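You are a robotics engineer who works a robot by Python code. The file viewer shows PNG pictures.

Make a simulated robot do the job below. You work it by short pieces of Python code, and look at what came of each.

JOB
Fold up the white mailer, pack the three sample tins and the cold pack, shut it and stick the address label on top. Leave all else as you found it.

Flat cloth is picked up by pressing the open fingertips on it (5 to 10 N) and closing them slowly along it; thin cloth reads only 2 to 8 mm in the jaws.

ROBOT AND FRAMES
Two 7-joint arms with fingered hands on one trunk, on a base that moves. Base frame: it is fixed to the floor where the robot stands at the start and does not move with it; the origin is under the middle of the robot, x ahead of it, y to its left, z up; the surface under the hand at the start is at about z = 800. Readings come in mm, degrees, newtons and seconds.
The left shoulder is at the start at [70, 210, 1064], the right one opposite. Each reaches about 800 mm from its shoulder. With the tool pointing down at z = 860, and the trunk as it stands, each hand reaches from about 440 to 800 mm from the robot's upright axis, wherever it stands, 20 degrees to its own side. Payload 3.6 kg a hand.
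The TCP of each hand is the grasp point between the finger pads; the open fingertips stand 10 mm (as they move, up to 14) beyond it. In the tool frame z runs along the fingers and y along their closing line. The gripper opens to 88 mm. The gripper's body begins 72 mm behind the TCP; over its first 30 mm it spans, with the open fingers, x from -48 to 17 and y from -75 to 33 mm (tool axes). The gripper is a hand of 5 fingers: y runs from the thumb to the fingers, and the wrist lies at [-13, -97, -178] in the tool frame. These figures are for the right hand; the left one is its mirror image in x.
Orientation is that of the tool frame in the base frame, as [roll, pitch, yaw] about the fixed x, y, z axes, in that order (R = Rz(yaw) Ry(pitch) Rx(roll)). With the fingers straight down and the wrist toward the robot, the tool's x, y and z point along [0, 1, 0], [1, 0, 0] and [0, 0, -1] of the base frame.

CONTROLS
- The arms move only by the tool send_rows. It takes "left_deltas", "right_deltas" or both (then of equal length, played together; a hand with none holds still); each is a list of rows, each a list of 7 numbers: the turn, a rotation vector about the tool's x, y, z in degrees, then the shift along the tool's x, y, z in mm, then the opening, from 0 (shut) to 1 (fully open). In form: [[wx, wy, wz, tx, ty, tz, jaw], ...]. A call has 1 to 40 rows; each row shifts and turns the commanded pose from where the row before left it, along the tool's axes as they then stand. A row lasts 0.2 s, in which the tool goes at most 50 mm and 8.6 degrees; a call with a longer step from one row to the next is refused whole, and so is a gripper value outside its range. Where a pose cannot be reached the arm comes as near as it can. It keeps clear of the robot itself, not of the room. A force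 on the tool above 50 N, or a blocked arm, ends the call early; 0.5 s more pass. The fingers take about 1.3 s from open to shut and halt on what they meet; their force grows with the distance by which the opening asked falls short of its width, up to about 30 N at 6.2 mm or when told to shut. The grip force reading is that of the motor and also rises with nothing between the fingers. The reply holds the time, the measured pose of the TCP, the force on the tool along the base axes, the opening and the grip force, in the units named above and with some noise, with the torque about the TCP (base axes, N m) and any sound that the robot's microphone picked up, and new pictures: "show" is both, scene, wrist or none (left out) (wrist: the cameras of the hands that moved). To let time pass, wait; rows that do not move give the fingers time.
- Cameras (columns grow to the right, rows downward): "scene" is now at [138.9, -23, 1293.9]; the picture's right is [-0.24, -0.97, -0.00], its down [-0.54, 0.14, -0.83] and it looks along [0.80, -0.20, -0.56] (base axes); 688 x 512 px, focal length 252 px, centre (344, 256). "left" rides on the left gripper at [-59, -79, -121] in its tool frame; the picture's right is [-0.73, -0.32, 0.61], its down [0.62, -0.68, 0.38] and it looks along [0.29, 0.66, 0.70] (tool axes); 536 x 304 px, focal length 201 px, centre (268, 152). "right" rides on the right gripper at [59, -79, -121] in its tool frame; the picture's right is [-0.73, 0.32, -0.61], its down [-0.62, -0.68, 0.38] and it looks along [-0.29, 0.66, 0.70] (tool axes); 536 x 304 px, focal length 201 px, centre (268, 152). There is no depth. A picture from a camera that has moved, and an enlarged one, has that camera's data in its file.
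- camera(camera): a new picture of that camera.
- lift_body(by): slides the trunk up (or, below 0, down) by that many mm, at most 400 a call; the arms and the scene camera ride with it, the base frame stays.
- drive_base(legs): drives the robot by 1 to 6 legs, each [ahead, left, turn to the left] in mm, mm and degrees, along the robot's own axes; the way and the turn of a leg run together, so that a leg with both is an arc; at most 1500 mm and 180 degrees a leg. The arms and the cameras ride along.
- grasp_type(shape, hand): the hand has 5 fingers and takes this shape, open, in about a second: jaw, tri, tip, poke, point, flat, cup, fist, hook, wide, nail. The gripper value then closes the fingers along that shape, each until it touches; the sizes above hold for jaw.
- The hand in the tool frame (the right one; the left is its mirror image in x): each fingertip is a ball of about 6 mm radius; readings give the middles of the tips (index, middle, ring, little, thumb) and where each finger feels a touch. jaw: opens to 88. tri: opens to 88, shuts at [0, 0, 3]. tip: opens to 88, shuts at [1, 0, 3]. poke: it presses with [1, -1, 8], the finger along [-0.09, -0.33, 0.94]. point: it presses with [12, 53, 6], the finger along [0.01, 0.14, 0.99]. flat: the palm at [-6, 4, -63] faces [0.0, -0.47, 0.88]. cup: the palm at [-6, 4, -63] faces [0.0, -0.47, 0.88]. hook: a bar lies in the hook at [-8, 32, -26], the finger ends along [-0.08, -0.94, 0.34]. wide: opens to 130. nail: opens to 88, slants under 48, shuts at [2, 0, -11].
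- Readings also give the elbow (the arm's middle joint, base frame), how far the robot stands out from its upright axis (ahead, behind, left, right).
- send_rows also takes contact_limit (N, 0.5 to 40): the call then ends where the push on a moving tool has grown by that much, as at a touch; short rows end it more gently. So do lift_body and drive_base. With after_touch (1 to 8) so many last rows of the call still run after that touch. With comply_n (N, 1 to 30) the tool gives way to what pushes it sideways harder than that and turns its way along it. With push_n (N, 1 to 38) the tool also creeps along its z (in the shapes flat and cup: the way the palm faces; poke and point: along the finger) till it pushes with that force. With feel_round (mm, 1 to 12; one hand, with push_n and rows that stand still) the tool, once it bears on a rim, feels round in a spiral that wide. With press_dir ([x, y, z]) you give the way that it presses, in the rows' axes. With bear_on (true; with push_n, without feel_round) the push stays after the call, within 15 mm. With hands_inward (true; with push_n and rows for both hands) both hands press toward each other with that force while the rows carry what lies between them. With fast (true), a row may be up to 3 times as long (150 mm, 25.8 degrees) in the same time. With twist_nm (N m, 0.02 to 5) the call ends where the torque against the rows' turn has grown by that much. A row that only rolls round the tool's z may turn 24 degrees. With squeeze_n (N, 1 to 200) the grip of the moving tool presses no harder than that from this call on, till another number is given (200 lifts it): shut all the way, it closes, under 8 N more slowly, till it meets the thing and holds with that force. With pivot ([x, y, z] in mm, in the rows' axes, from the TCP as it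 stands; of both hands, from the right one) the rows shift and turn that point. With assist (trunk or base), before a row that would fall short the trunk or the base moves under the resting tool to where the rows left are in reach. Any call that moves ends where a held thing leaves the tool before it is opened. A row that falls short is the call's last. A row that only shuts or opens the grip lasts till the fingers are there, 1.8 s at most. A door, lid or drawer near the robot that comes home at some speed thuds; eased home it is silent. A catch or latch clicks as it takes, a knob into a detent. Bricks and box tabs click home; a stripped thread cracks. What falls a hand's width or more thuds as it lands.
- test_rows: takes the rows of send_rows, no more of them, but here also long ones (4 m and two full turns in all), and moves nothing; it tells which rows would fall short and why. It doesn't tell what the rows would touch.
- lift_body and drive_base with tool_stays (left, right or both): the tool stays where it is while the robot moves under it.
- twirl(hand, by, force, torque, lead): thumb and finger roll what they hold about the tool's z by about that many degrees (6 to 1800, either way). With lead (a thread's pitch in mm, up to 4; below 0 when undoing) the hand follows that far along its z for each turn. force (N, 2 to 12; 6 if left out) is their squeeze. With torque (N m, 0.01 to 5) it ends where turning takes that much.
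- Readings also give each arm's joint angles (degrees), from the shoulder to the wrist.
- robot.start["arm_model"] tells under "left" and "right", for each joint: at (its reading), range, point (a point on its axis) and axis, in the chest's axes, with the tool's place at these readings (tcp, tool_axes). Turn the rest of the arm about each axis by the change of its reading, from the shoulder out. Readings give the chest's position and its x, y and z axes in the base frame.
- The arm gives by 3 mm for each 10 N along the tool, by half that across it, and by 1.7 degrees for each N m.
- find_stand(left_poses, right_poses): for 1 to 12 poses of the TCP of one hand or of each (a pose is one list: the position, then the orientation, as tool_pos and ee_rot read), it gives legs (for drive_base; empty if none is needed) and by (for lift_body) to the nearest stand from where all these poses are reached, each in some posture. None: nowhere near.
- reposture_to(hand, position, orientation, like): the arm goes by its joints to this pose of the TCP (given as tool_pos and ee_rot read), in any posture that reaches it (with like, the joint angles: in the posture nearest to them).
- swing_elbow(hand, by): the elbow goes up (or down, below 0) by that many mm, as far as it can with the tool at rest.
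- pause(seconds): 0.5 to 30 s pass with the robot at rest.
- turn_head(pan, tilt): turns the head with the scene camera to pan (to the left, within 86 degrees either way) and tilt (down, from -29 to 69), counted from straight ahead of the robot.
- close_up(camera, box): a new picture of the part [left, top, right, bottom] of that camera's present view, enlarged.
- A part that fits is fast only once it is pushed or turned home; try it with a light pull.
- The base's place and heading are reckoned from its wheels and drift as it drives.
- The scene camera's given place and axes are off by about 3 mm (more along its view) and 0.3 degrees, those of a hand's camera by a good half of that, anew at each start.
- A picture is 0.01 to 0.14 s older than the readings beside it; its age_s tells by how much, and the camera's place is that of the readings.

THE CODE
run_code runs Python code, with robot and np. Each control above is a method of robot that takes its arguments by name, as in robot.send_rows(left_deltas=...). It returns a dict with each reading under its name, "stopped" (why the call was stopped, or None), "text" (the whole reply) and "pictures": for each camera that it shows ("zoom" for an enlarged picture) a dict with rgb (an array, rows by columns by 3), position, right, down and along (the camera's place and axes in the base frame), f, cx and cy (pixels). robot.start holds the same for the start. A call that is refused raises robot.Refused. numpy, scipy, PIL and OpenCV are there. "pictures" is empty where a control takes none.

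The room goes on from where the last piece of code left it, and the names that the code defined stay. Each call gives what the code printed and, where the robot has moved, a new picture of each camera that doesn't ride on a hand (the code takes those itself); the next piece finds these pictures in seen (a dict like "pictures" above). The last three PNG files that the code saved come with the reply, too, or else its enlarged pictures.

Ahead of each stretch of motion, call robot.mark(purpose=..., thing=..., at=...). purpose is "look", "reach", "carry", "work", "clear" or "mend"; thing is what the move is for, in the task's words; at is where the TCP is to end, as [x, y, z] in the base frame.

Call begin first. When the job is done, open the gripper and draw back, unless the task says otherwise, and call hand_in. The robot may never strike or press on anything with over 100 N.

Request:
begin()

```text
The code runs in /workdir/runs/start0.
time_s: 0.0
left_tool_pos: [544.0, 71.8, 1103.6]
left_ee_rot: [-179.9, -0.1, 90.0]
left_force: [-0.3, -0.2, -0.5]
left_torque: [0.02, -0.02, 0.02]
left_opening: 87.6
left_finger_force: 0.2
left_shape: jaw
left_fingertips: [[-5.2, 48.8, 2.0], [9.2, 50.5, 3.0], [22.3, 50.3, -0.1], [36.8, 48.4, -16.1], [-0.5, -49.9, 0.4]]
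left_joint angles: [126.9, 28.9, -99.1, 93.4, 89.3, -80.9, 64.6]
left_elbow: [300.1, 335.0, 1230.1]
right_tool_pos: [437.9, -364.8, 1073.8]
right_ee_rot: [-179.9, -0.1, 90.0]
right_force: [0.6, 0.4, -0.1]
right_torque: [0.0, 0.03, -0.02]
right_opening: 87.6
right_finger_force: 0.0
right_shape: jaw
right_fingertips: [[5.0, 49.2, 1.8], [-8.9, 50.1, 2.7], [-23.2, 50.1, 0.6], [-35.9, 48.0, -16.0], [0.4, -49.8, 1.4]]
right_joint angles: [11.5, 114.0, 9.9, 116.0, 103.1, -65.4, 30.7]
right_elbow: [70.4, -487.6, 1197.3]
trunk travel left (down, up): [-600.0, 340.0]
robot x, y, heading: [-1.3, -2.7, 0.1]
stands out: [610.0, 267.0, 400.0, 566.0]
chest position: [1.5, -0.6, 1064.1]
chest axes: [[1.0, 0.0, -0.0022], [0.0, 1.0, 0.001], [0.0022, -0.001, 1.0]]
head pan, tilt: [-14.1, 34.0]
at 0 s; pictures: scene
```

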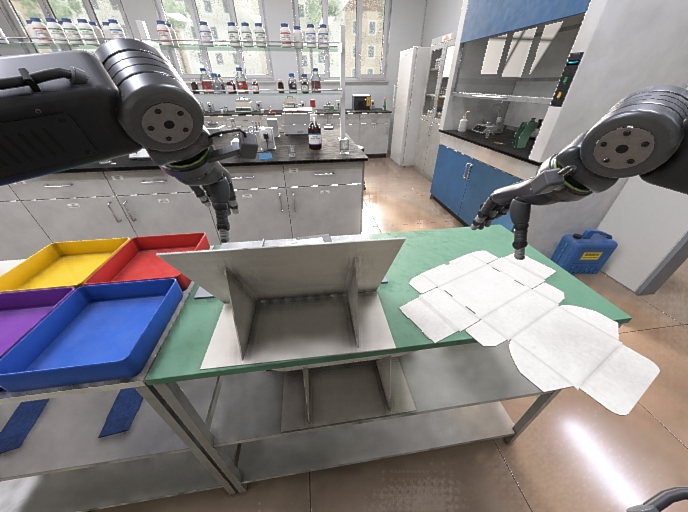

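```python
print(robot.start.keys())
print(robot.start['arm_model'])
from PIL import Image
def save(p,name):
    Image.fromarray(np.asarray(p['rgb']).astype(np.uint8)).save(name)
r=robot.close_up(camera='scene',box=[380,220,688,440]); print(r['text']); save(r['pictures']['zoom'],'a.png')
r=robot.close_up(camera='scene',box=[140,200,420,440]); save(r['pictures']['zoom'],'b.png')
r=robot.camera(camera='left'); print(r['text']); save(r['pictures']['left'],'c.png')
```

```text
dict_keys(['stopped', 'text', 'time_s', 'left_tool_pos', 'left_ee_rot', 'left_force', 'left_torque', 'left_opening', 'left_finger_force', 'left_shape', 'left_fingertips', 'left_joint angles', 'left_elbow', 'right_tool_pos', 'right_ee_rot', 'right_force', 'right_torque', 'right_opening', 'right_finger_force', 'right_shape', 'right_fingertips', 'right_joint angles', 'right_elbow', 'trunk travel left (down, up)', 'robot x, y, heading', 'stands out', 'chest position', 'chest axes', 'head pan, tilt', 'pictures', 'arm_model'])
{'left': {'at': [126.9, 28.88, -99.09, 93.44, 89.31, -80.88, 64.64], 'range': [[-66.0, 170.0], [-23.0, 147.0], [-147.0, 147.0], [2.0, 144.0], [-164.0, 164.0], [-81.0, 81.0], [-172.0, 172.0]], 'point': [[67.6, 143.4, 0.2], [67.6, 211.3, 0.1], [132.0, 255.8, 48.6], [295.9, 334.5, 166.4], [357.4, 263.9, 194.1], [443.2, 87.3, 219.9], [476.4, 87.3, 176.0]], 'axis': [[0.0, -1.0, 0.001], [-0.6022, 0.0008, 0.7984], [-0.6991, -0.4835, -0.5268], [0.5337, 0.1375, -0.8344], [-0.433, 0.892, -0.13], [-0.7199, -0.429, -0.5456], [-0.6043, 0.0006, 0.7968]], 'slides': [False, False, False, False, False, False, False], 'tcp': [540.6, 74.5, 42.3], 'tool_axes': [[-0.0003, 1.0, -0.0009], [1.0, 0.0003, 0.0031], [0.0031, -0.0009, -1.0]]}, 'right': {'at': [11.46, 114.02, 9.94, 116.05, 103.07, -65.42, 30.66], 'range':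 [[-66.0, 170.0], [-23.0, 147.0], [-147.0, 147.0], [2.0, 144.0], [-164.0, 164.0], [-81.0, 81.0], [-172.0, 172.0]], 'point': [[67.6, -141.3, 0.4], [67.6, -209.2, 0.5], [60.1, -293.3, 37.3], [69.7, -487.3, 133.3], [161.0, -467.0, 161.4], [334.1, -375.0, 189.4], [367.4, -375.0, 145.5]], 'axis': [[0.0, -1.0, 0.001], [-0.9796, -0.0002, -0.2008], [-0.0817, -0.913, 0.3996], [-0.3498, 0.4017, 0.8463], [0.8744, 0.4644, 0.141], [0.4067, -0.8597, 0.3091], [0.6044, -0.0004, -0.7967]], 'slides': [False, False, False, False, False, False, False], 'tcp': [431.6, -362.5, 11.8], 'tool_axes': [[-0.0006, 1.0, -0.001], [1.0, 0.0006, 0.0033], [0.0033, -0.001, -1.0]]}}
2.23 times; it has an f, cx and cy of its own
taken
at 0 s; pictures: a.png, b.png, c.png
```

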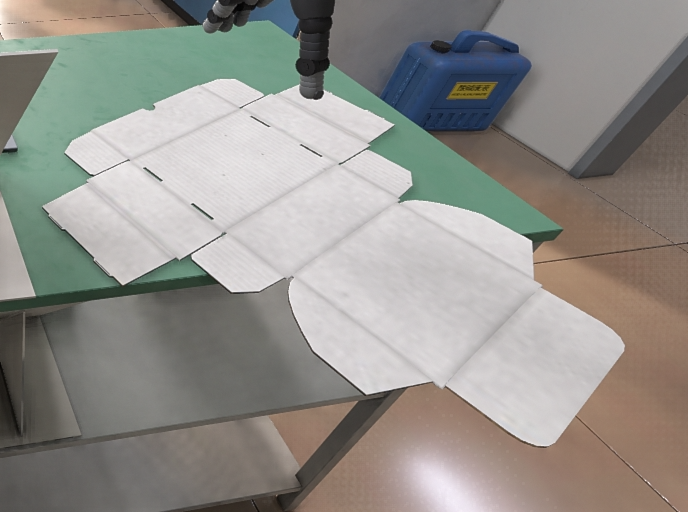

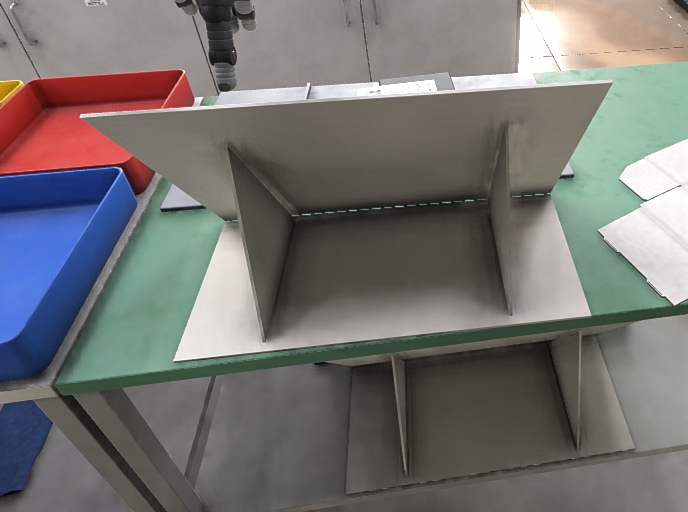

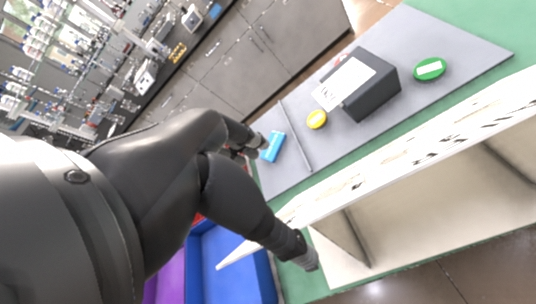

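```python
r=robot.close_up(camera='left',box=[240,0,536,170]); print(r['text']); save(r['pictures']['zoom'],'a.png')
r=robot.close_up(camera='left',box=[270,60,536,240]); save(r['pictures']['zoom'],'b.png')
r=robot.camera(camera='right'); print(r['text']); save(r['pictures']['right'],'c.png')
print({k:v for k,v in r['pictures']['right'].items() if k!='rgb'})
print({k:v for k,v in robot.start['pictures']['scene'].items() if k!='rgb'})
```

```text
1.79 times; it has an f, cx and cy of its own
taken
{'position': array([ 359. , -306.8, 1194.2]), 'right': array([ 0.3243, -0.7261,  0.6063]), 'down': array([-0.681 , -0.6241, -0.3832]), 'along': array([ 0.6566, -0.2886, -0.6968]), 'f': 200.7, 'cx': 268.0, 'cy': 152.0, 'age_s': 0.029}
{'position': array([ 138.9,  -23. , 1293.9]), 'right': array([-2.443e-01, -9.697e-01, -4.000e-04]), 'down': array([-0.5442,  0.1374, -0.8276]), 'along': array([ 0.8026, -0.2019, -0.5613]), 'f': 252.1, 'cx': 344.0, 'cy': 256.0, 'age_s': 0.045}
at 0 s; pictures: a.png, b.png, c.png
```

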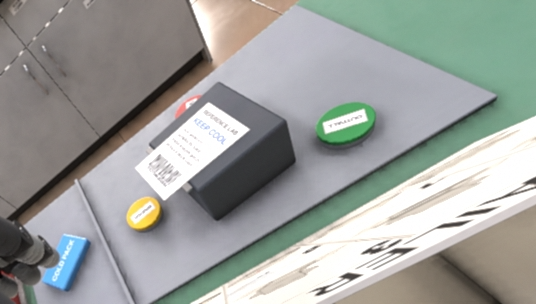

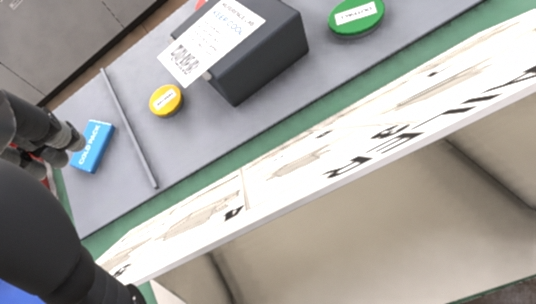

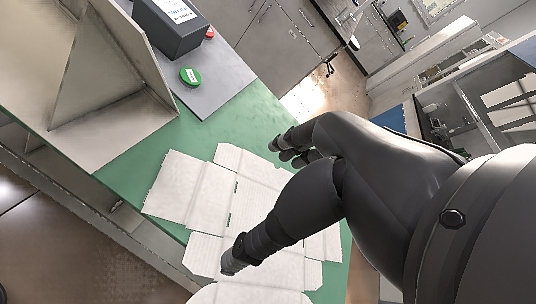

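```python
import cv2
from scipy.spatial.transform import Rotation as Rot
np.set_printoptions(precision=1,suppress=True,linewidth=150)
def ray(p,u,v):
    d=np.array(p['along'])+np.array(p['right'])*(u-p['cx'])/p['f']+np.array(p['down'])*(v-p['cy'])/p['f']
    return np.array(p['position'],float),d/np.linalg.norm(d)
def bp(p,u,v,z=800):
    o,d=ray(p,u,v); return o+d*(z-o[2])/d[2]
def proj(p,X):
    d=np.asarray(X,float)-np.array(p['position']); a=d@np.array(p['along'])
    return np.stack([p['cx']+p['f']*(d@np.array(p['right']))/a,p['cy']+p['f']*(d@np.array(p['down']))/a],-1)
def ortho(p,x0,x1,y0,y1,z,s=1.0,grid=50):
    # top view: up = +x, left = +y
    xs=np.arange(x1,x0,-1/s); ys=np.arange(y1,y0,-1/s)
    X,Y=np.meshgrid(xs,ys,indexing='ij')
    uv=proj(p,np.stack([X,Y,np.full_like(X,z)],-1)).astype(np.float32)
    im=cv2.remap(np.asarray(p['rgb']).astype(np.uint8),uv[...,0]-0.5,uv[...,1]-0.5,cv2.INTER_CUBIC)
    if grid:
        for x in np.arange(np.ceil(x0/grid)*grid,x1,grid):
            i=int(round((x1-x)*s)); cv2.line(im,(0,i),(12,i),(255,0,0),1); cv2.putText(im,str(int(x)),(14,i+4),0,0.35,(255,0,0),1)
        for y in np.arange(np.ceil(y0/grid)*grid,y1,grid):
            j=int(round((y1-y)*s)); cv2.line(im,(j,0),(j,12),(255,0,0),1); cv2.putText(im,str(int(y)),(j-12,24),0,0.35,(255,0,0),1)
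    return im
S0=robot.camera(camera='scene')['pictures']['scene']
for n,(u,v) in dict(nl=(145,381),nr=(631,320),fr=(497,225),fl=(212,247)).items(): print(n,bp(S0,u,v))
for n,(u,v) in dict(bench_r=(362,232),bench_l=(0,262),can=(575,275),cab=(432,200),wall=(640,295)).items(): print(n,bp(S0,u,v,0))
Z0=robot.close_up(camera='scene',box=[380,220,688,440])['pictures']['zoom']
Image.fromarray(ortho(Z0,100,900,-950,-150,802,1.2)).save('a.png')
Image.fromarray(ortho(S0,-500,3500,-2500,1500,0,0.25,500)).save('b.png')
```

```text
nl [507.9 298.2 800. ]
nr [ 386.1 -836.3  800. ]
fr [ 913.7 -890.2  800. ]
fl [1021.6  256.6  800. ]
bench_r [2383.2 -785.1    0. ]
bench_l [2642.2 2483.8    0. ]
can [ 1253.8 -2262.5     0. ]
cab [ 3011.1 -1979.3     0. ]
wall [  948.4 -2497.5     0. ]
at 0 s; pictures: a.png, b.png
```

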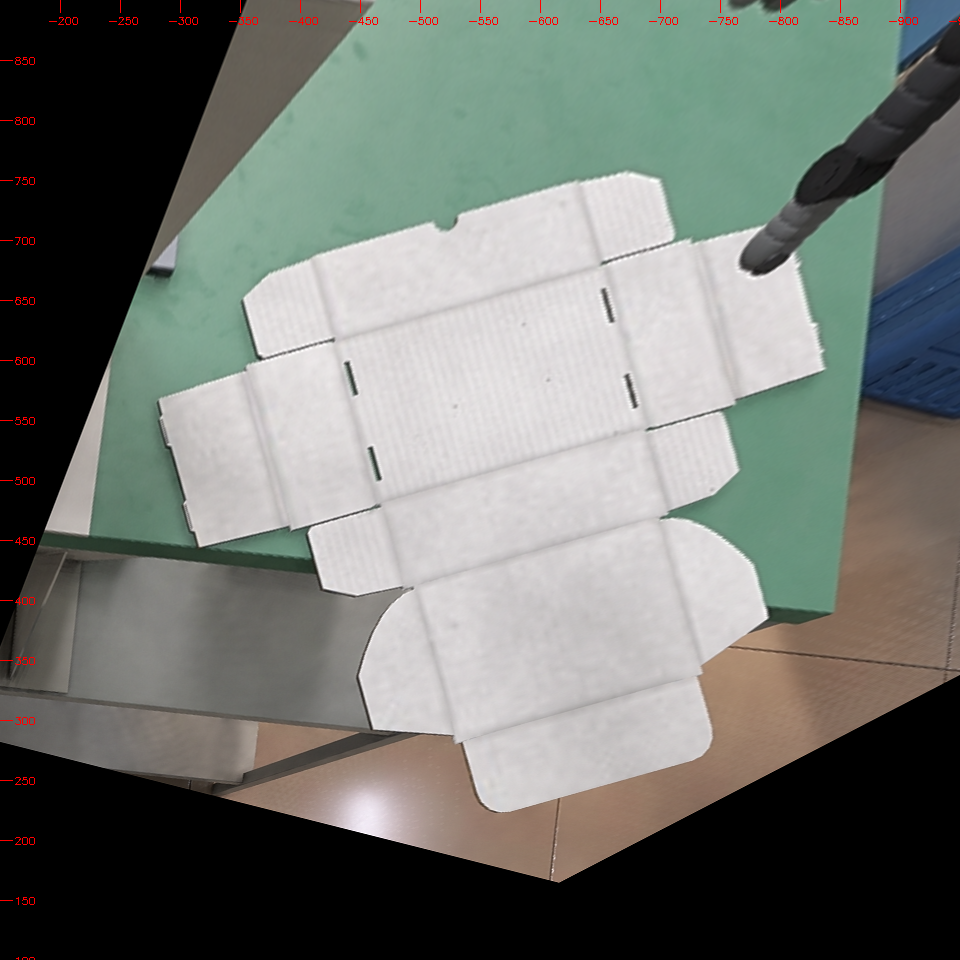

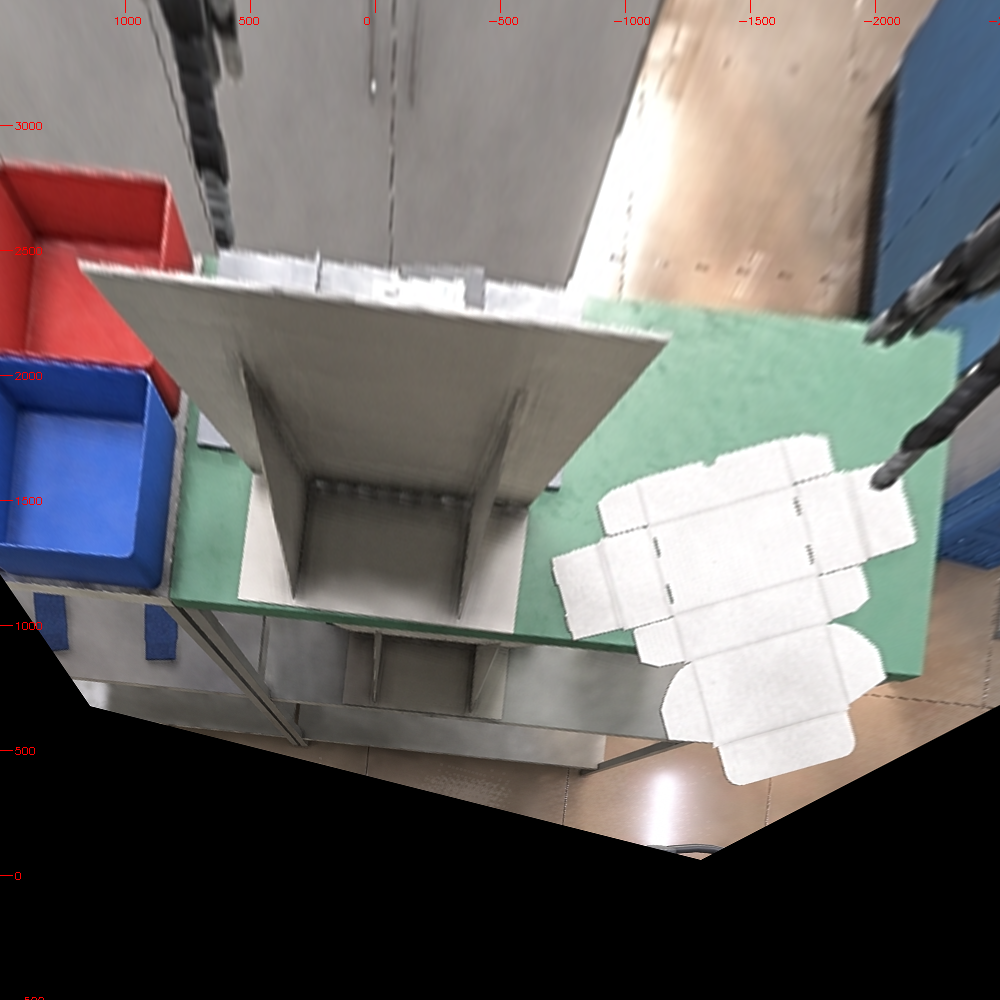

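```python
ZB=robot.close_up(camera='scene',box=[140,200,420,440])['pictures']['zoom']
print(ZB['rgb'].shape)
bl=bp(ZB,222,221,803); br=bp(ZB,552,193,803); print(bl,br,np.linalg.norm(bl-br))
print(bp(ZB,174,360,803),bp(ZB,591,316,803))
for z in (1000,1030,1060,1090):
    a=bp(ZB,81,115,z); b=bp(ZB,612,81,z); print(z,a,b,np.linalg.norm(a-b))
L0=robot.camera(camera='left')['pictures']['left']
print({k:v for k,v in L0.items() if k!='rgb'})
def tri(obs):
    A=np.zeros((3,3));b=np.zeros(3)
    for p,u,v in obs:
        o,d=ray(p,u,v); M=np.eye(3)-np.outer(d,d); A+=M; b+=M@o
    X=np.linalg.solve(A,b)
    return X,[float(np.linalg.norm(np.cross(X-ray(p,u,v)[0],ray(p,u,v)[1]))) for p,u,v in obs]
print(tri([(ZB,81,115),(L0,216,269)]))
```

```text
(512, 688, 3)
[698.2 175.6 803. ] [ 645.3 -250.1  803. ] 428.9548232782869
[507.1 194.3 803. ] [ 453.5 -222.4  803. ]
1000 [ 663.3  251.4 1000. ] [ 596.5 -285.7 1000. ] 541.2217687115827
1030 [ 609.8  223.4 1030. ] [ 549.8 -258.9 1030. ] 485.97626663146207
1060 [ 556.2  195.4 1060. ] [ 503.1 -232.1 1060. ] 430.7307645513413
1090 [ 502.7  167.4 1090. ] [ 456.4 -205.3 1090. ] 375.4852624712206
{'position': array([ 467.1,   13.1, 1225.5]), 'right': array([-0.3, -0.7, -0.6]), 'down': array([-0.7,  0.6, -0.4]), 'along': array([ 0.7,  0.3, -0.7]), 'f': 200.7, 'cx': 268.0, 'cy': 152.0, 'age_s': 0.025}
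(array([ 536.8,  185. , 1070.7]), [0.27995242712276774, 0.27995242712274254])
at 0 s; pictures: 010_zoom.png
```

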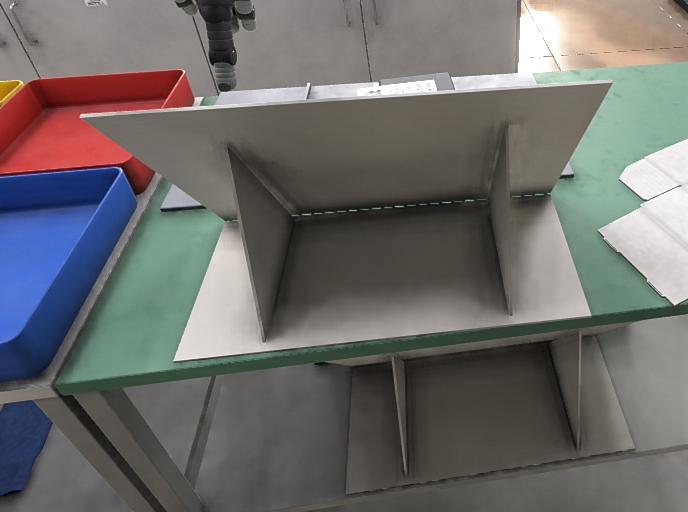

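```python
tl=bp(ZB,81,115,1067); tr=bp(ZB,612,81,1067)
def rect(pics,o,eu,ev,W,H,s=2):
    U,V=np.meshgrid(np.arange(W[0],W[1],1/s),np.arange(H[0],H[1],1/s))
    X=o+U[...,None]*eu+V[...,None]*ev
    out=np.zeros(U.shape+(3,),np.uint8)
    for p in pics:
        uv=proj(p,X).astype(np.float32); h,w=p['rgb'].shape[:2]
        im=cv2.remap(np.asarray(p['rgb']).astype(np.uint8),uv[...,0]-0.5,uv[...,1]-0.5,cv2.INTER_CUBIC)
        m=(uv[...,0]>1)&(uv[...,0]<w-1)&(uv[...,1]>1)&(uv[...,1]<h-1); out[m]=im[m]
    return out
pics=[]
for (u,v) in [(250,235),(300,210),(350,180),(400,150),(450,120),(492,95),(330,200),(420,130),(480,110)]:
    pics.append(robot.close_up(camera='left',box=[u-44,v-25,u+44,v+25])['pictures']['zoom'])
eu=(tl-tr)/np.linalg.norm(tl-tr); ev=(br-tr); ev-=eu*(ev@eu); ev/=np.linalg.norm(ev)
Image.fromarray(rect([L0]+pics,tr,eu,ev,(-30,450),(-30,340),2)).save('a.png')
```

```text
at 0 s; pictures: a.png
```

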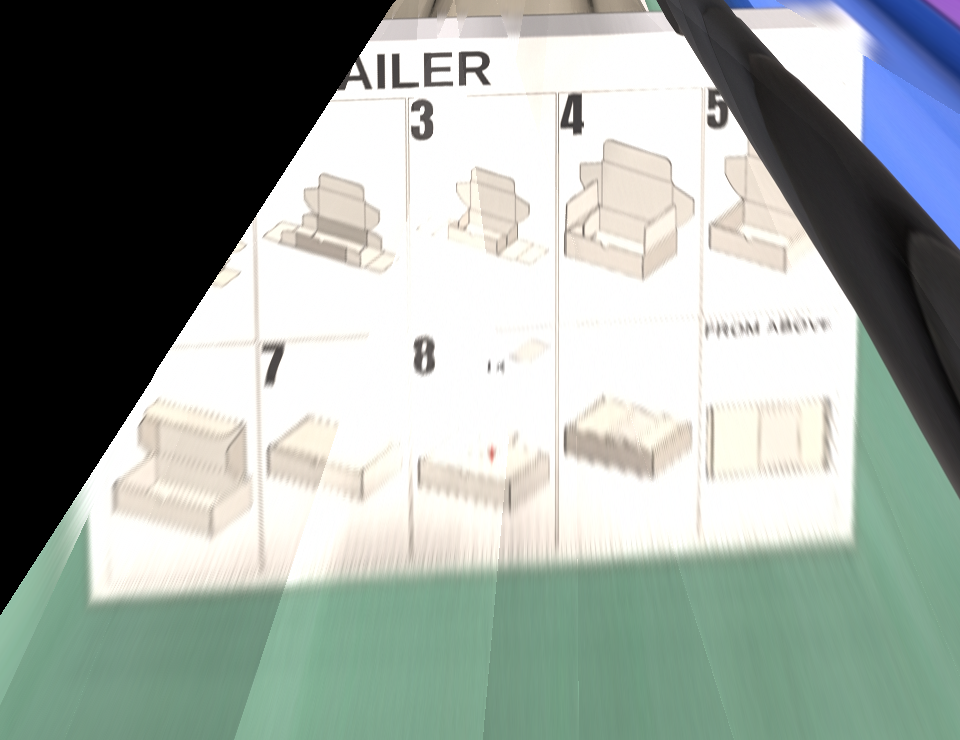

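```python
A=robot.close_up(camera='scene',box=[392,270,492,350])['pictures']['zoom']; save(A,'a.png')
B=robot.close_up(camera='scene',box=[402,240,512,320])['pictures']['zoom']; save(B,'b.png')
C=robot.close_up(camera='right',box=[130,135,330,260])['pictures']['zoom']; save(C,'c.png')
```

```text
at 0 s; pictures: a.png, b.png, c.png
```

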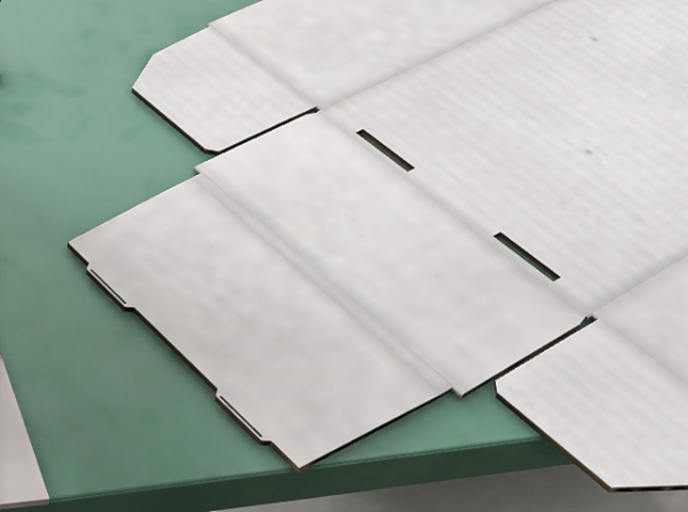

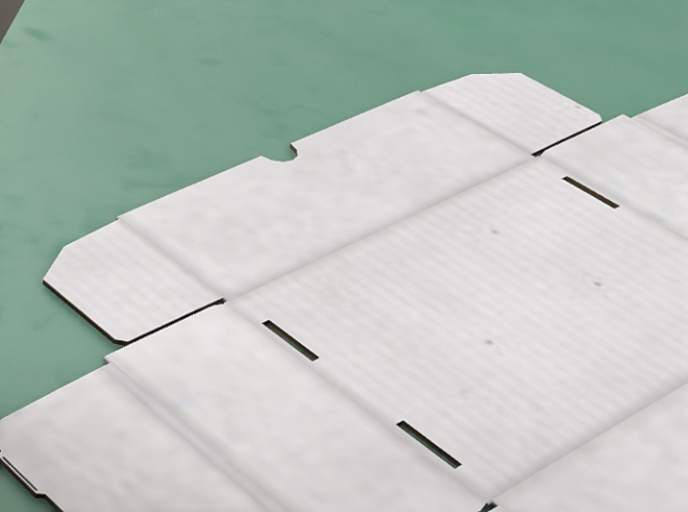

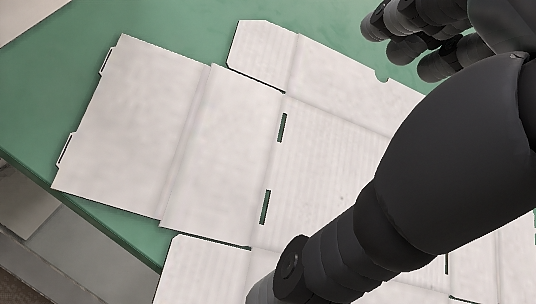

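```python
F=robot.close_up(camera='scene',box=[460,180,560,270])['pictures']['zoom']; save(F,'a.png')
# thickness / table height from two cameras
print(tri([(A,196,168),(C,212,64)]),tri([(A,68,243),(C,122,33)]),tri([(A,461,393),(C,160,226)]),tri([(A,318,108),(C,285,94)]))
robot.mark(purpose='look',thing='the way round the table',at=[437.9,-364.8,1073.8])
r=robot.turn_head(pan=-72,tilt=38); print(r['text']); S1=r['pictures']['scene']
Image.fromarray(ortho(S1,-1500,2500,-3500,500,0,0.25,500)).save('b.png')
```

```text
(array([ 583. , -347.3,  813.6]), [1.1303656863112557, 1.1303656863112774]) (array([ 557.6, -276.6,  811.7]), [0.9284337422100555, 0.9284337422102433]) (array([ 452.7, -386. ,  811.4]), [0.6094256694230151, 0.6094256694231315]) (array([ 602.5, -417.2,  816.1]), [1.1849770141998617, 1.1849770141997615])
time_s: 1.7
left_tool_pos: [543.8, 71.5, 1103.4]
left_ee_rot: [-179.9, -0.1, 90.0]
left_force: [0.9, 0.3, 0.3]
left_torque: [0.02, 0.03, 0.01]
left_opening: 87.6
left_finger_force: 0.0
left_shape: jaw
left_fingertips: [[-5.2, 48.8, 2.0], [9.2, 50.5, 3.0], [22.3, 50.3, -0.1], [36.8, 48.4, -16.1], [-0.5, -49.9, 0.4]]
left_joint angles: [126.9, 28.8, -99.1, 93.4, 89.3, -80.9, 64.6]
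left_elbow: [300.1, 335.0, 1230.1]
right_tool_pos: [437.8, -365.0, 1074.1]
right_ee_rot: [-179.9, -0.1, 90.0]
right_force: [-0.6, 0.4, -0.1]
right_torque: [0.01, 0.04, 0.0]
right_opening: 87.6
right_finger_force: 0.0
right_shape: jaw
right_fingertips: [[5.0, 49.2, 1.8], [-8.9, 50.1, 2.7], [-23.2, 50.1, 0.6], [-35.9, 48.0, -16.0], [0.4, -49.8, 1.4]]
right_joint angles: [11.4, 114.0, 10.0, 115.9, 103.2, -65.5, 30.6]
right_elbow: [70.4, -487.6, 1197.3]
trunk travel left (down, up): [-600.0, 340.0]
robot x, y, heading: [-1.3, -2.7, 0.1]
stands out: [609.0, 267.0, 399.0, 566.0]
chest position: [1.4, -0.6, 1064.1]
chest axes: [[1.0, 0.0, -0.0022], [0.0, 1.0, 0.001], [0.0022, -0.001, 1.0]]
head pan, tilt: [-72.0, 38.0]
at 2 s; pictures: scene, a.png, b.png
```

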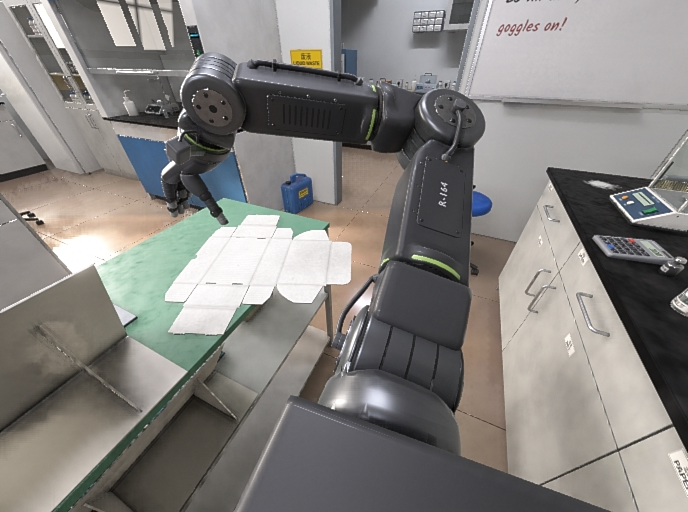

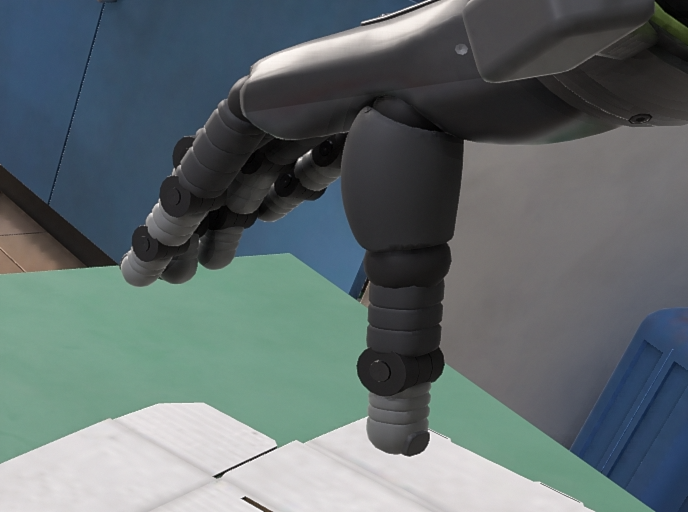

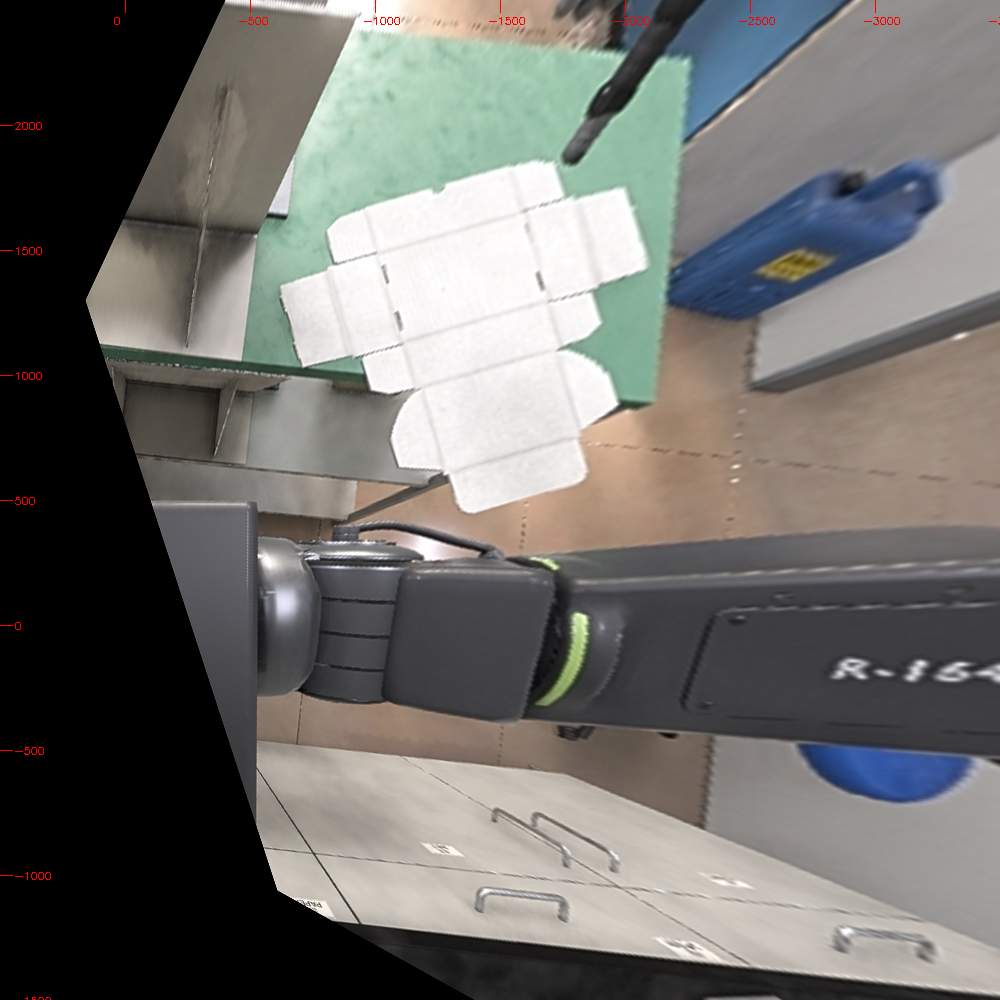

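```python
lib='''
import numpy as np, cv2
from PIL import Image
from scipy.spatial.transform import Rotation as Rot, Slerp
def unit(v):
    v=np.asarray(v,float); return v/np.linalg.norm(v)
def Rv(axis,deg): return Rot.from_rotvec(unit(axis)*np.radians(deg)).as_matrix()
def Rz(d): return Rv([0,0,1],d)
def T_(p,R):
    T=np.eye(4); T[:3,:3]=R; T[:3,3]=p; return T
def ap(T,p): return np.asarray(p,float)@T[:3,:3].T+T[:3,3]
def rpy(R): return Rot.from_matrix(R).as_euler('xyz',degrees=True)
def pose_of(r,h): return T_(r[h+'_tool_pos'],Rot.from_euler('xyz',r[h+'_ee_rot'],degrees=True).as_matrix())
def chest_of(r): return T_(r['chest position'],np.array(r['chest axes']).T)
class Arm:
    def __init__(s,m):
        s.at=np.array(m['at']); s.rg=np.array(m['range']); s.pt=np.array(m['point']); s.ax=np.array([unit(a) for a in m['axis']])
        U,_,V=np.linalg.svd(np.array(m['tool_axes']).T); s.T0=T_(m['tcp'],U@V)
    def fk(s,q,full=False):
        T=np.eye(4); P=[];A=[]
        for i in range(7):
            P.append(T[:3,:3]@s.pt[i]+T[:3,3]); A.append(T[:3,:3]@s.ax[i])
            th=np.radians(q[i]-s.at[i]); k=s.ax[i]; K=np.array([[0,-k[2],k[1]],[k[2],0,-k[0]],[-k[1],k[0],0]])
            R=np.eye(3)+np.sin(th)*K+(1-np.cos(th))*K@K
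            T=T@T_(s.pt[i]-R@s.pt[i],R)
        T=T@s.T0
        return (T,np.array(P),np.array(A)) if full else T
    def ik(s,Tg,q0,it=60,mar=2):
        q=np.array(q0,float); lo=s.rg[:,0]+mar; hi=s.rg[:,1]-mar; mid=s.rg.mean(1); hw=(hi-lo)/2
        for k in range(it):
            T,P,A=s.fk(q,True)
            e=np.r_[(Tg[:3,3]-T[:3,3])/300,Rot.from_matrix(Tg[:3,:3]@T[:3,:3].T).as_rotvec()]
            J=np.vstack([np.cross(A,T[:3,3]-P).T/300,A.T])
            w=np.ones(7)
            for _ in range(3):
                Jw=J*w; Ji=Jw.T@np.linalg.inv(Jw@Jw.T+1e-3*np.eye(6))
                g=-((q-mid)/hw)**7*0.08*(k<it-8)
                dq=w*(Ji@e+(np.eye(7)-Ji@Jw)@g)
                bad=((q<=lo+1e-6)&(dq<0))|((q>=hi-1e-6)&(dq>0))
                if not bad.any(): break
                w[bad]=0
            dq=np.degrees(dq); dq*=min(1,15/max(1e-9,np.abs(dq).max()))
            q=np.clip(q+dq,lo,hi)
            if np.abs(dq).max()<0.05: break
        T=s.fk(q)
        return q,np.linalg.norm(Tg[:3,3]-T[:3,3]),np.degrees(Rot.from_matrix(Tg[:3,:3]@T[:3,:3].T).magnitude())
'''
open('lib.py','w').write(lib); exec(lib)
ARM={h:Arm(robot.start['arm_model'][h]) for h in ('left','right')}
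for h in ARM:
    T=chest_of(r)@ARM[h].fk(r[h+'_joint angles']); print(T[:3,3],rpy(T[:3,:3]),r[h+'_tool_pos'])
Z1=robot.close_up(camera='scene',box=[150,195,366,355])['pictures']['zoom']
Image.fromarray(ortho(Z0,180,800,-880,-240,813,1.6)).save('a.png')
Image.fromarray(ortho(Z1,180,800,-880,-240,813,1.6)).save('b.png')
Q=robot.close_up(camera='scene',box=[420,160,580,300])['pictures']['zoom']; save(Q,'c.png')
for z in (450,550,650): print(bp(S1,492,205,z))
print(bp(S1,474,272,0),bp(S1,548,168,900),bp(S1,688,385,900),bp(S1,505,455,0),bp(S1,499,275,0))
```

```text
[ 542.1   73.5 1105.2] [179.9  -0.1  90. ] [543.8, 71.5, 1103.4]
[ 433.1 -363.4 1074.8] [-180.    -0.1   90. ] [437.8, -365.0, 1074.1]
[ -429.  -2008.3   450. ]
[ -368.3 -1778.6   550. ]
[ -307.6 -1548.9   650. ]
[ -423.8 -1768.1     0. ] [ -444.4 -1453.9   900. ] [-360.3 -415.6  900. ] [-458.2 -586.9    0. ] [ -601.2 -1790.3     0. ]
at 2 s; pictures: a.png, b.png, c.png
```

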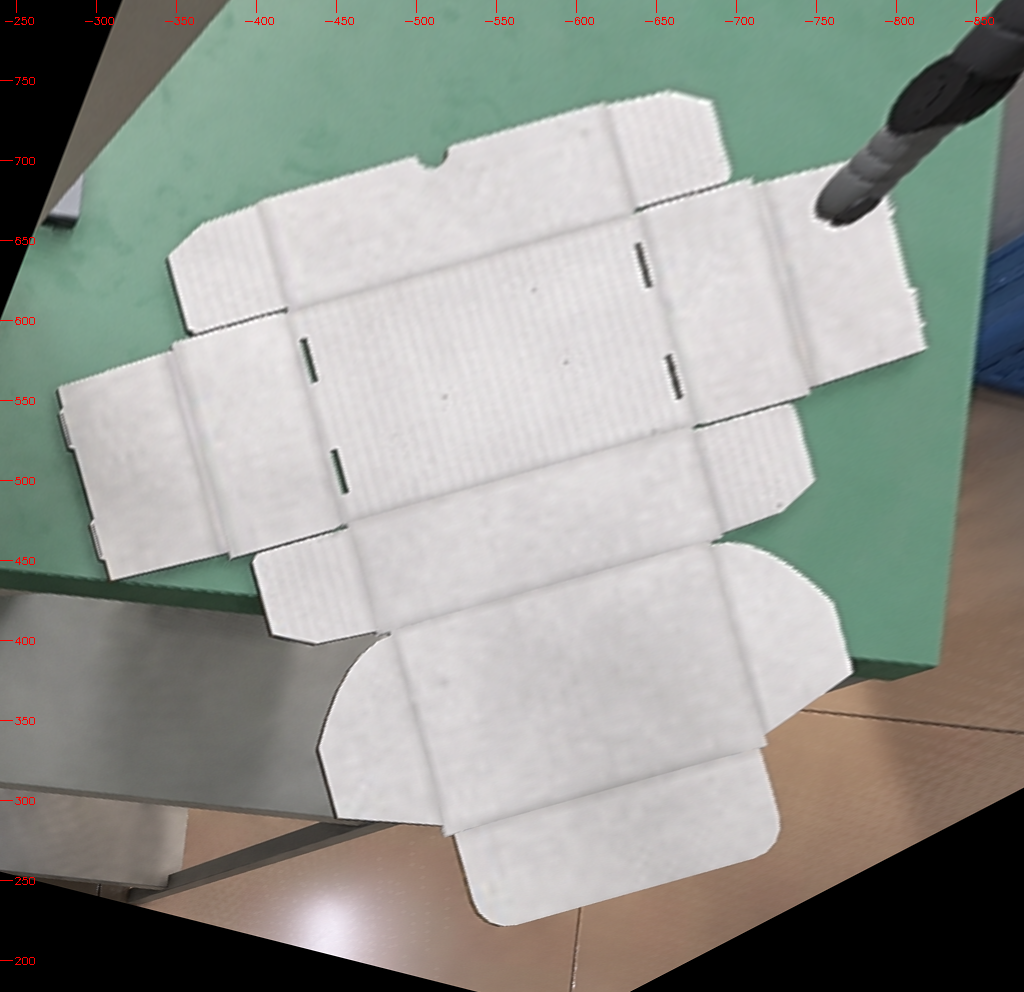

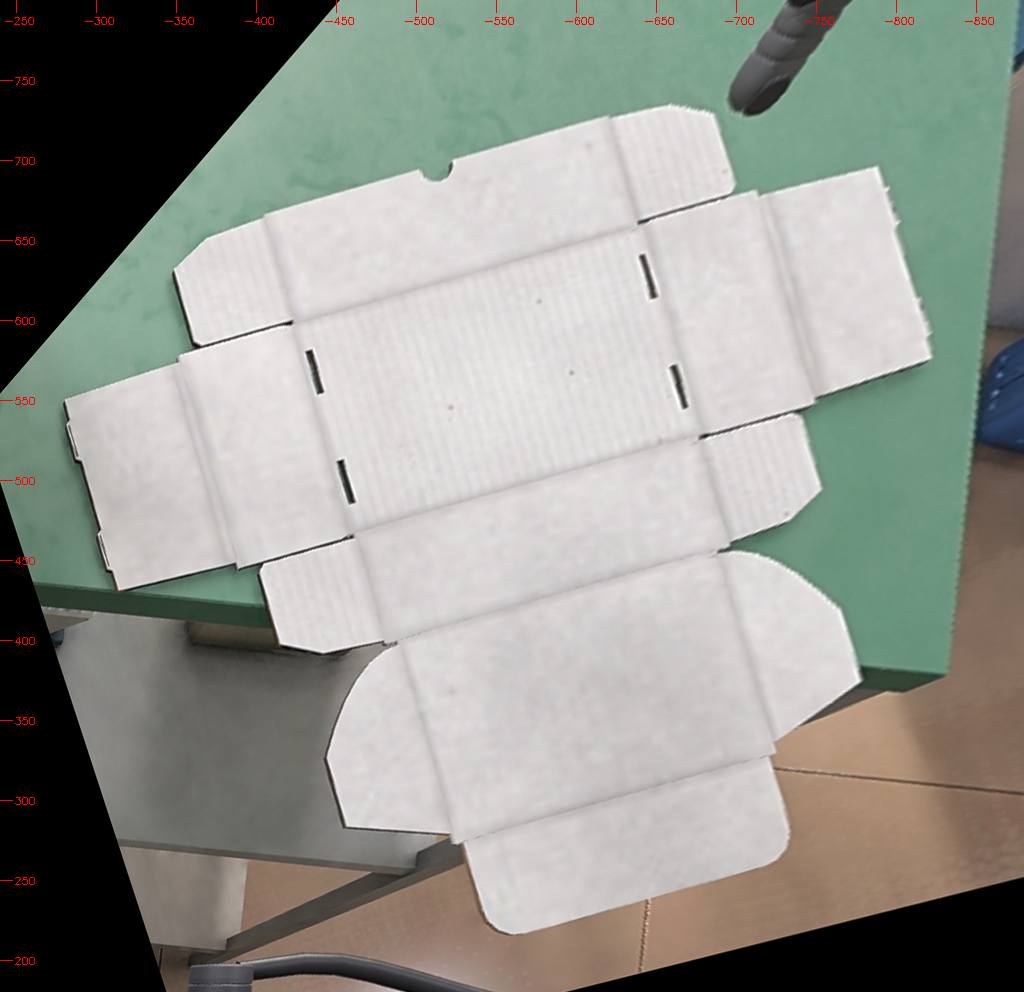

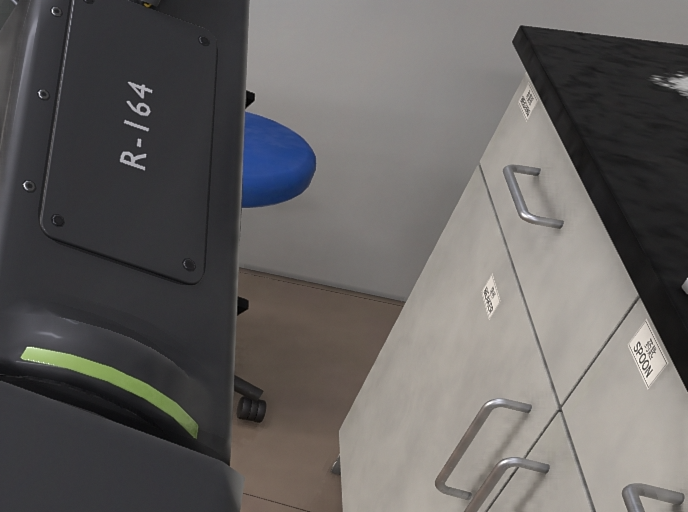

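```python
lib2='''
FD=unit([0,0.88,0.47]); PN=unit([0,-0.47,0.88])
def dirv(yaw,down):
    a,b=np.radians([yaw,down]); return np.array([np.cos(a)*np.cos(b),np.sin(a)*np.cos(b),-np.sin(b)])
def Rflat(yaw,down,roll=0):
    # flat hand: fingers along (yaw, down), palm down; roll about the fingers
    f=dirv(yaw,down); n=dirv(yaw,down+90); n=Rv(f,roll)@n
    return np.c_[np.cross(f,n),f,n]@np.c_[np.cross(FD,PN),FD,PN].T
def Rdown(yaw,tilt=0,roll=0):
    # tool z down, tool y along yaw; tilt>0 leans z toward y's heading; roll about horizontal heading
    y=dirv(yaw,-tilt); z=dirv(yaw,90-tilt)
    return Rv(dirv(yaw,0),roll)@np.c_[np.cross(y,z),y,z]
def at(p,R,tip=(0,0,0)): return T_(np.asarray(p,float)-R@np.asarray(tip,float),R)
def chest_at(x,y,h,z): return T_([x,y,z],Rz(h))
def chain(h,Ts,C,q0):
    out=[]; q=q0
    for T in Ts:
        q,e,a=ARM[h].ik(np.linalg.inv(C)@T,q); out.append((q.copy(),e,a))
    return out
def margin(h,q): return np.minimum(q-ARM[h].rg[:,0],ARM[h].rg[:,1]-q).min()
'''
open('lib2.py','w').write(lib2); exec(lib2)
Bx=T_([566.5,-549,811],Rz(195.6))
ta=np.array([0.994,-0.107]); tb=np.array([0.107,0.994])
def lpath(yaw):
    out=[]
    for ang,rr,dn in [(-8,190,-15),(15,170,-15),(40,120,-5),(65,70,10),(90,55,20),(120,55,28)]:
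        a=np.radians(ang); out.append(Bx@at([70+rr*np.cos(a),30,rr*np.sin(a)],Rflat(yaw,dn),[6,88,-17]))
    return out
qL=np.array(r['left_joint angles']); qR=np.array(r['right_joint angles'])
for a_,b_,hd in [(450,-1170,84),(600,-1170,84),(750,-1170,84),(600,-1230,84),(300,-1170,60)]:
  xy=a_*ta+b_*tb
  for z in (980,1064):
    C=chest_at(*xy,hd,z); s=''
    for yaw in (-135,-160):
        o=chain('left',lpath(yaw),C,[20,30,0,80,0,0,0]); s+=' L%d e%.0f m%.0f'%(yaw,max(x[1]+x[2] for x in o),min(margin('left',x[0]) for x in o))
    for yaw in (-60,-35):
        o=chain('right',[Bx@at([0,20,3],Rdown(yaw),[0,30,8])],C,qR); s+=' R%d e%.0f m%.0f'%(yaw,max(x[1]+x[2] for x in o),min(margin('right',x[0]) for x in o))
    print(a_,b_,hd,z,xy,s)
```

```text
450 -1170 84 980 [  322.1 -1211.1]  L-135 e0 m8 L-160 e0 m22 R-60 e10 m2 R-35 e46 m2
450 -1170 84 1064 [  322.1 -1211.1]  L-135 e0 m5 L-160 e0 m25 R-60 e39 m2 R-35 e73 m2
600 -1170 84 980 [  471.2 -1227.2]  L-135 e0 m13 L-160 e0 m2 R-60 e71 m2 R-35 e94 m2
600 -1170 84 1064 [  471.2 -1227.2]  L-135 e0 m13 L-160 e0 m10 R-60 e100 m2 R-35 e121 m2
750 -1170 84 980 [  620.3 -1243.2]  L-135 e0 m17 L-160 e0 m9 R-60 e169 m2 R-35 e181 m2
750 -1170 84 1064 [  620.3 -1243.2]  L-135 e0 m18 L-160 e0 m10 R-60 e197 m2 R-35 e208 m2
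600 -1230 84 980 [  464.8 -1286.8]  L-135 e0 m16 L-160 e0 m9 R-60 e113 m2 R-35 e137 m2
600 -1230 84 1064 [  464.8 -1286.8]  L-135 e0 m16 L-160 e0 m6 R-60 e141 m2 R-35 e163 m2
300 -1170 60 980 [  173.  -1195.1]  L-135 e82 m2 L-160 e0 m14 R-60 e148 m2 R-35 e183 m2
300 -1170 60 1064 [  173.  -1195.1]  L-135 e38 m2 L-160 e0 m15 R-60 e174 m2 R-35 e206 m2
at 2 s; pictures: none, as the robot has not moved
```

```python
lib3='''
_rng=np.random.default_rng(0)
def postures(h,T,C,n=25):
    A=ARM[h]; out=[]
    sg=1 if h=='left' else -1
    seeds=[[40,30,0,70,0,0,0],[90,45,-80*sg,70,60*sg,-50,30],[90,45,80*sg,70,-60*sg,-50,30],[60,20,-30*sg,70,90,-40,0],[60,20,-30*sg,70,-90,40,0]]
    for i in range(n):
        q0=seeds[i] if i<len(seeds) else A.rg.mean(1)+(_rng.random(7)-0.5)*0.7*(A.rg[:,1]-A.rg[:,0])
        q,e,a=A.ik(np.linalg.inv(C)@T,q0,it=50)
        if e<2 and a<1: out.append(q)
    out.sort(key=lambda q:-margin(h,q))
    return out
def elbow(h,q,C): return ap(C,ARM[h].fk(q,True)[1][3])
'''
open('lib3.py','w').write(lib3); exec(lib3)
for a_,b_,hd in [(520,-1170,84),(620,-1170,84)]:
    xy=a_*ta+b_*tb; C=chest_at(*xy,hd,1064)
    for yaw in (-60,-40):
        P=postures('right',Bx@at([0,20,3],Rdown(yaw),[0,30,8]),C,15)
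        print(a_,yaw,len(P))
        for q in P[:6]: print('   ',q,margin('right',q).round(),elbow('right',q,C))
    for q,e,a in chain('left',lpath(-140),C,[20,30,0,80,0,0,0]): print(q,round(e),elbow('left',q,C))
```

```text
520 -60 8
    [ 78.5  32.9 -81.7  66.1  94.6 -53.3 -23.8] 28.0 [ 776.5 -920.8 1014.9]
    [ 70.   30.7 -65.3  66.1  82.9 -61.2 -24. ] 20.0 [ 767.9 -923.8  982. ]
    [ 103.4   26.4 -131.    66.1  -36.8   32.5  139.5] 16.0 [ 752.3 -905.9 1112.4]
    [ 63.9  27.5 -52.3  66.1  73.8 -67.6 -25.5] 13.0 [ 754.8 -925.3  956.9]
    [ 63.6  27.3 -51.7  66.1  73.3 -68.  -25.6] 13.0 [ 753.9 -925.3  955.6]
    [  62.8   26.6  -49.6   66.1 -108.1   69.   154.1] 12.0 [ 751.3 -925.5  951.8]
520 -40 9
    [  93.7   22.4 -118.2   45.4  -32.3   55.1  111.4] 26.0 [ 730.  -890.8 1070.3]
    [  94.9   21.7 -121.9   45.4  -28.3   54.4  110. ] 25.0 [ 727.6 -889.9 1075. ]
    [ 82.2  24.7 -86.9  45.4 116.7 -63.4 -59.8] 18.0 [ 738.3 -897.  1027.5]
    [ 79.4  24.4 -79.2  45.4 109.7 -66.  -58.6] 15.0 [ 737.  -898.  1016.8]
    [ 79.3  24.4 -79.   45.4 109.5 -66.  -58.6] 15.0 [ 736.9 -898.1 1016.5]
    [ 74.3  22.9 -65.   45.4  97.2 -71.  -57.3] 10.0 [ 731.2 -899.4  997.5]
[ -0.9  35.9 -25.7 106.5  19.3  -8.7  12.3] 0 [   22.5 -1088.9   807.8]
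[  3.   34.  -23.2 116.7  19.6 -23.4  13.4] 0 [   32.  -1071.6   805.1]
[ 17.6  23.9 -28.9 119.1  17.3 -51.2  15.3] 0 [   89.5 -1007.2   799.1]
[ 40.1  23.  -47.2 110.7  22.1 -68.6  29.9] 0 [ 110.2 -917.4  854.7]
[ 66.3  25.6 -72.8 102.1  38.7 -67.6  46.7] 0 [ 109.9 -851.6  956.3]
[ 83.5  19.6 -89.8  91.7  55.9 -62.7  51.1] 0 [ 144.6 -826.2 1030.8]
620 -60 8
    [ 79.8  20.7 -84.   62.8  88.2 -51.4 -12.6] 30.0 [ 817.9 -900.9 1015.8]
    [ 69.3  17.7 -62.7  62.8  71.9 -62.2 -14.9] 19.0 [ 804.5 -907.1  971.4]
    [ 65.   15.2 -53.3  62.8  64.8 -67.  -17. ] 14.0 [ 793.1 -910.1  953.1]
    [ 64.6  14.9 -52.4  62.8  64.1 -67.4 -17.2] 14.0 [ 791.8 -910.4  951.4]
    [  62.3   13.   -46.9   62.8 -120.2   70.2  161.3] 11.0 [ 783.4 -912.1  941.6]
    [  62.4   13.1  -47.2   62.8 -120.    70.   161.4] 11.0 [ 783.9 -912.   942.2]
620 -40 8
    [ 86.8  13.1 -99.6  42.5 125.2 -55.5 -53.9] 25.0 [ 779.4 -885.4 1043.4]
    [  94.4   10.3 -122.2   42.5  -29.2   50.   118.4] 25.0 [ 768.5 -882.3 1073. ]
    [ 79.3  13.  -78.5  42.5 103.9 -62.5 -50.1] 18.0 [ 778.6 -888.7 1014.3]
    [ 77.7  12.6 -73.8  42.5  99.5 -64.2 -49.8] 17.0 [ 777.  -889.4 1008.1]
    [ 72.3  10.2 -57.3  42.5  84.1 -70.3 -49.6] 11.0 [ 767.2 -892.   987.1]
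    [ 72.3  10.1 -57.1  42.5 -96.1  70.4 130.5] 11.0 [ 767.1 -892.   987. ]
[ -0.3  53.8 -28.2 101.   26.6   5.8  20.3] 0 [   52.7 -1090.    871.6]
[  1.1  55.  -22.4 112.5  29.3  -7.6  21. ] 0 [   48.  -1083.9   879.3]
[ 17.8  48.4 -29.  119.4  31.1 -36.5  22.3] 0 [   78.8 -1027.4   867.9]
[ 39.1  41.8 -44.6 115.2  35.4 -58.8  27.6] 0 [ 117.7 -952.1  889.2]
[ 60.1  40.9 -64.5 108.9  45.1 -63.6  36.2] 0 [ 131.4 -899.9  951.1]
[ 78.1  35.9 -82.8 100.8  57.3 -62.5  41.1] 0 [ 159.5 -864.6 1013.5]
at 2 s; pictures: none, as the robot has not moved
```

```python
def sim_legs(x,y,h,legs):
    for ah,le,tu in legs:
        for k in range(100):
            hh=np.radians(h+tu*(k+0.5)/100); x+=(ah*np.cos(hh)-le*np.sin(hh))/100; y+=(ah*np.sin(hh)+le*np.cos(hh))/100
        h+=tu; print(round(x),round(y),round(h,1),'a,b',round(np.dot([x,y],ta)),round(np.dot([x,y],tb)))
    return x,y,h
legs=[[0,-200,-6.2],[22,-558,0],[0,-675,90],[0,-96,0]]
x,y,h=sim_legs(-1.3,-2.7,0.1,legs)
robot.mark(purpose='reach',thing='white mailer',at=list((chest_at(x,y,h,0)@[438,-365,1074,1])[:3]))
r=robot.drive_base(legs=legs); print(r['text'])
r=robot.turn_head(pan=0,tilt=48); S2=r['pictures']['scene']
```

```text
-12 -202 -6.1 a,b 10 -202
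-49 -760 -6.1 a,b 32 -760
332 -1232 83.9 a,b 462 -1189
428 -1243 83.9 a,b 558 -1189
time_s: 11.7
left_tool_pos: [426.6, -692.5, 1104.3]
left_ee_rot: [-179.9, -0.1, 170.3]
left_force: [1.1, 0.2, 0.8]
left_torque: [0.0, -0.02, 0.0]
left_opening: 87.6
left_finger_force: 0.0
left_shape: jaw
left_fingertips: [[-5.2, 48.8, 2.0], [9.2, 50.5, 3.0], [22.3, 50.3, -0.1], [36.8, 48.4, -16.1], [-0.5, -49.9, 0.4]]
left_joint angles: [126.9, 28.9, -99.1, 93.4, 89.3, -80.9, 64.6]
left_elbow: [126.6, -892.3, 1230.0]
right_tool_pos: [839.5, -874.7, 1074.1]
right_ee_rot: [-180.0, -0.1, 170.3]
right_force: [0.2, -0.9, 0.0]
right_torque: [-0.01, 0.0, -0.03]
right_opening: 87.6
right_finger_force: 0.1
right_shape: jaw
right_fingertips: [[5.0, 49.2, 1.8], [-8.9, 50.1, 2.7], [-23.2, 50.1, 0.6], [-35.9, 48.0, -16.0], [0.4, -49.8, 1.4]]
right_joint angles: [11.4, 114.0, 10.0, 116.0, 103.2, -65.5, 30.6]
right_elbow: [899.3, -1253.7, 1196.9]
trunk travel left (down, up): [-600.0, 340.0]
robot x, y, heading: [405.9, -1243.9, 80.2]
stands out: [609.0, 267.0, 401.0, 565.0]
chest position: [407.7, -1240.8, 1062.9]
chest axes: [[0.169, 0.9856, -0.0022], [-0.9856, 0.169, 0.0003], [0.0007, 0.0021, 1.0]]
head pan, tilt: [-72.0, 38.0]
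cut short: leg 3
at 14 s; pictures: scene
```

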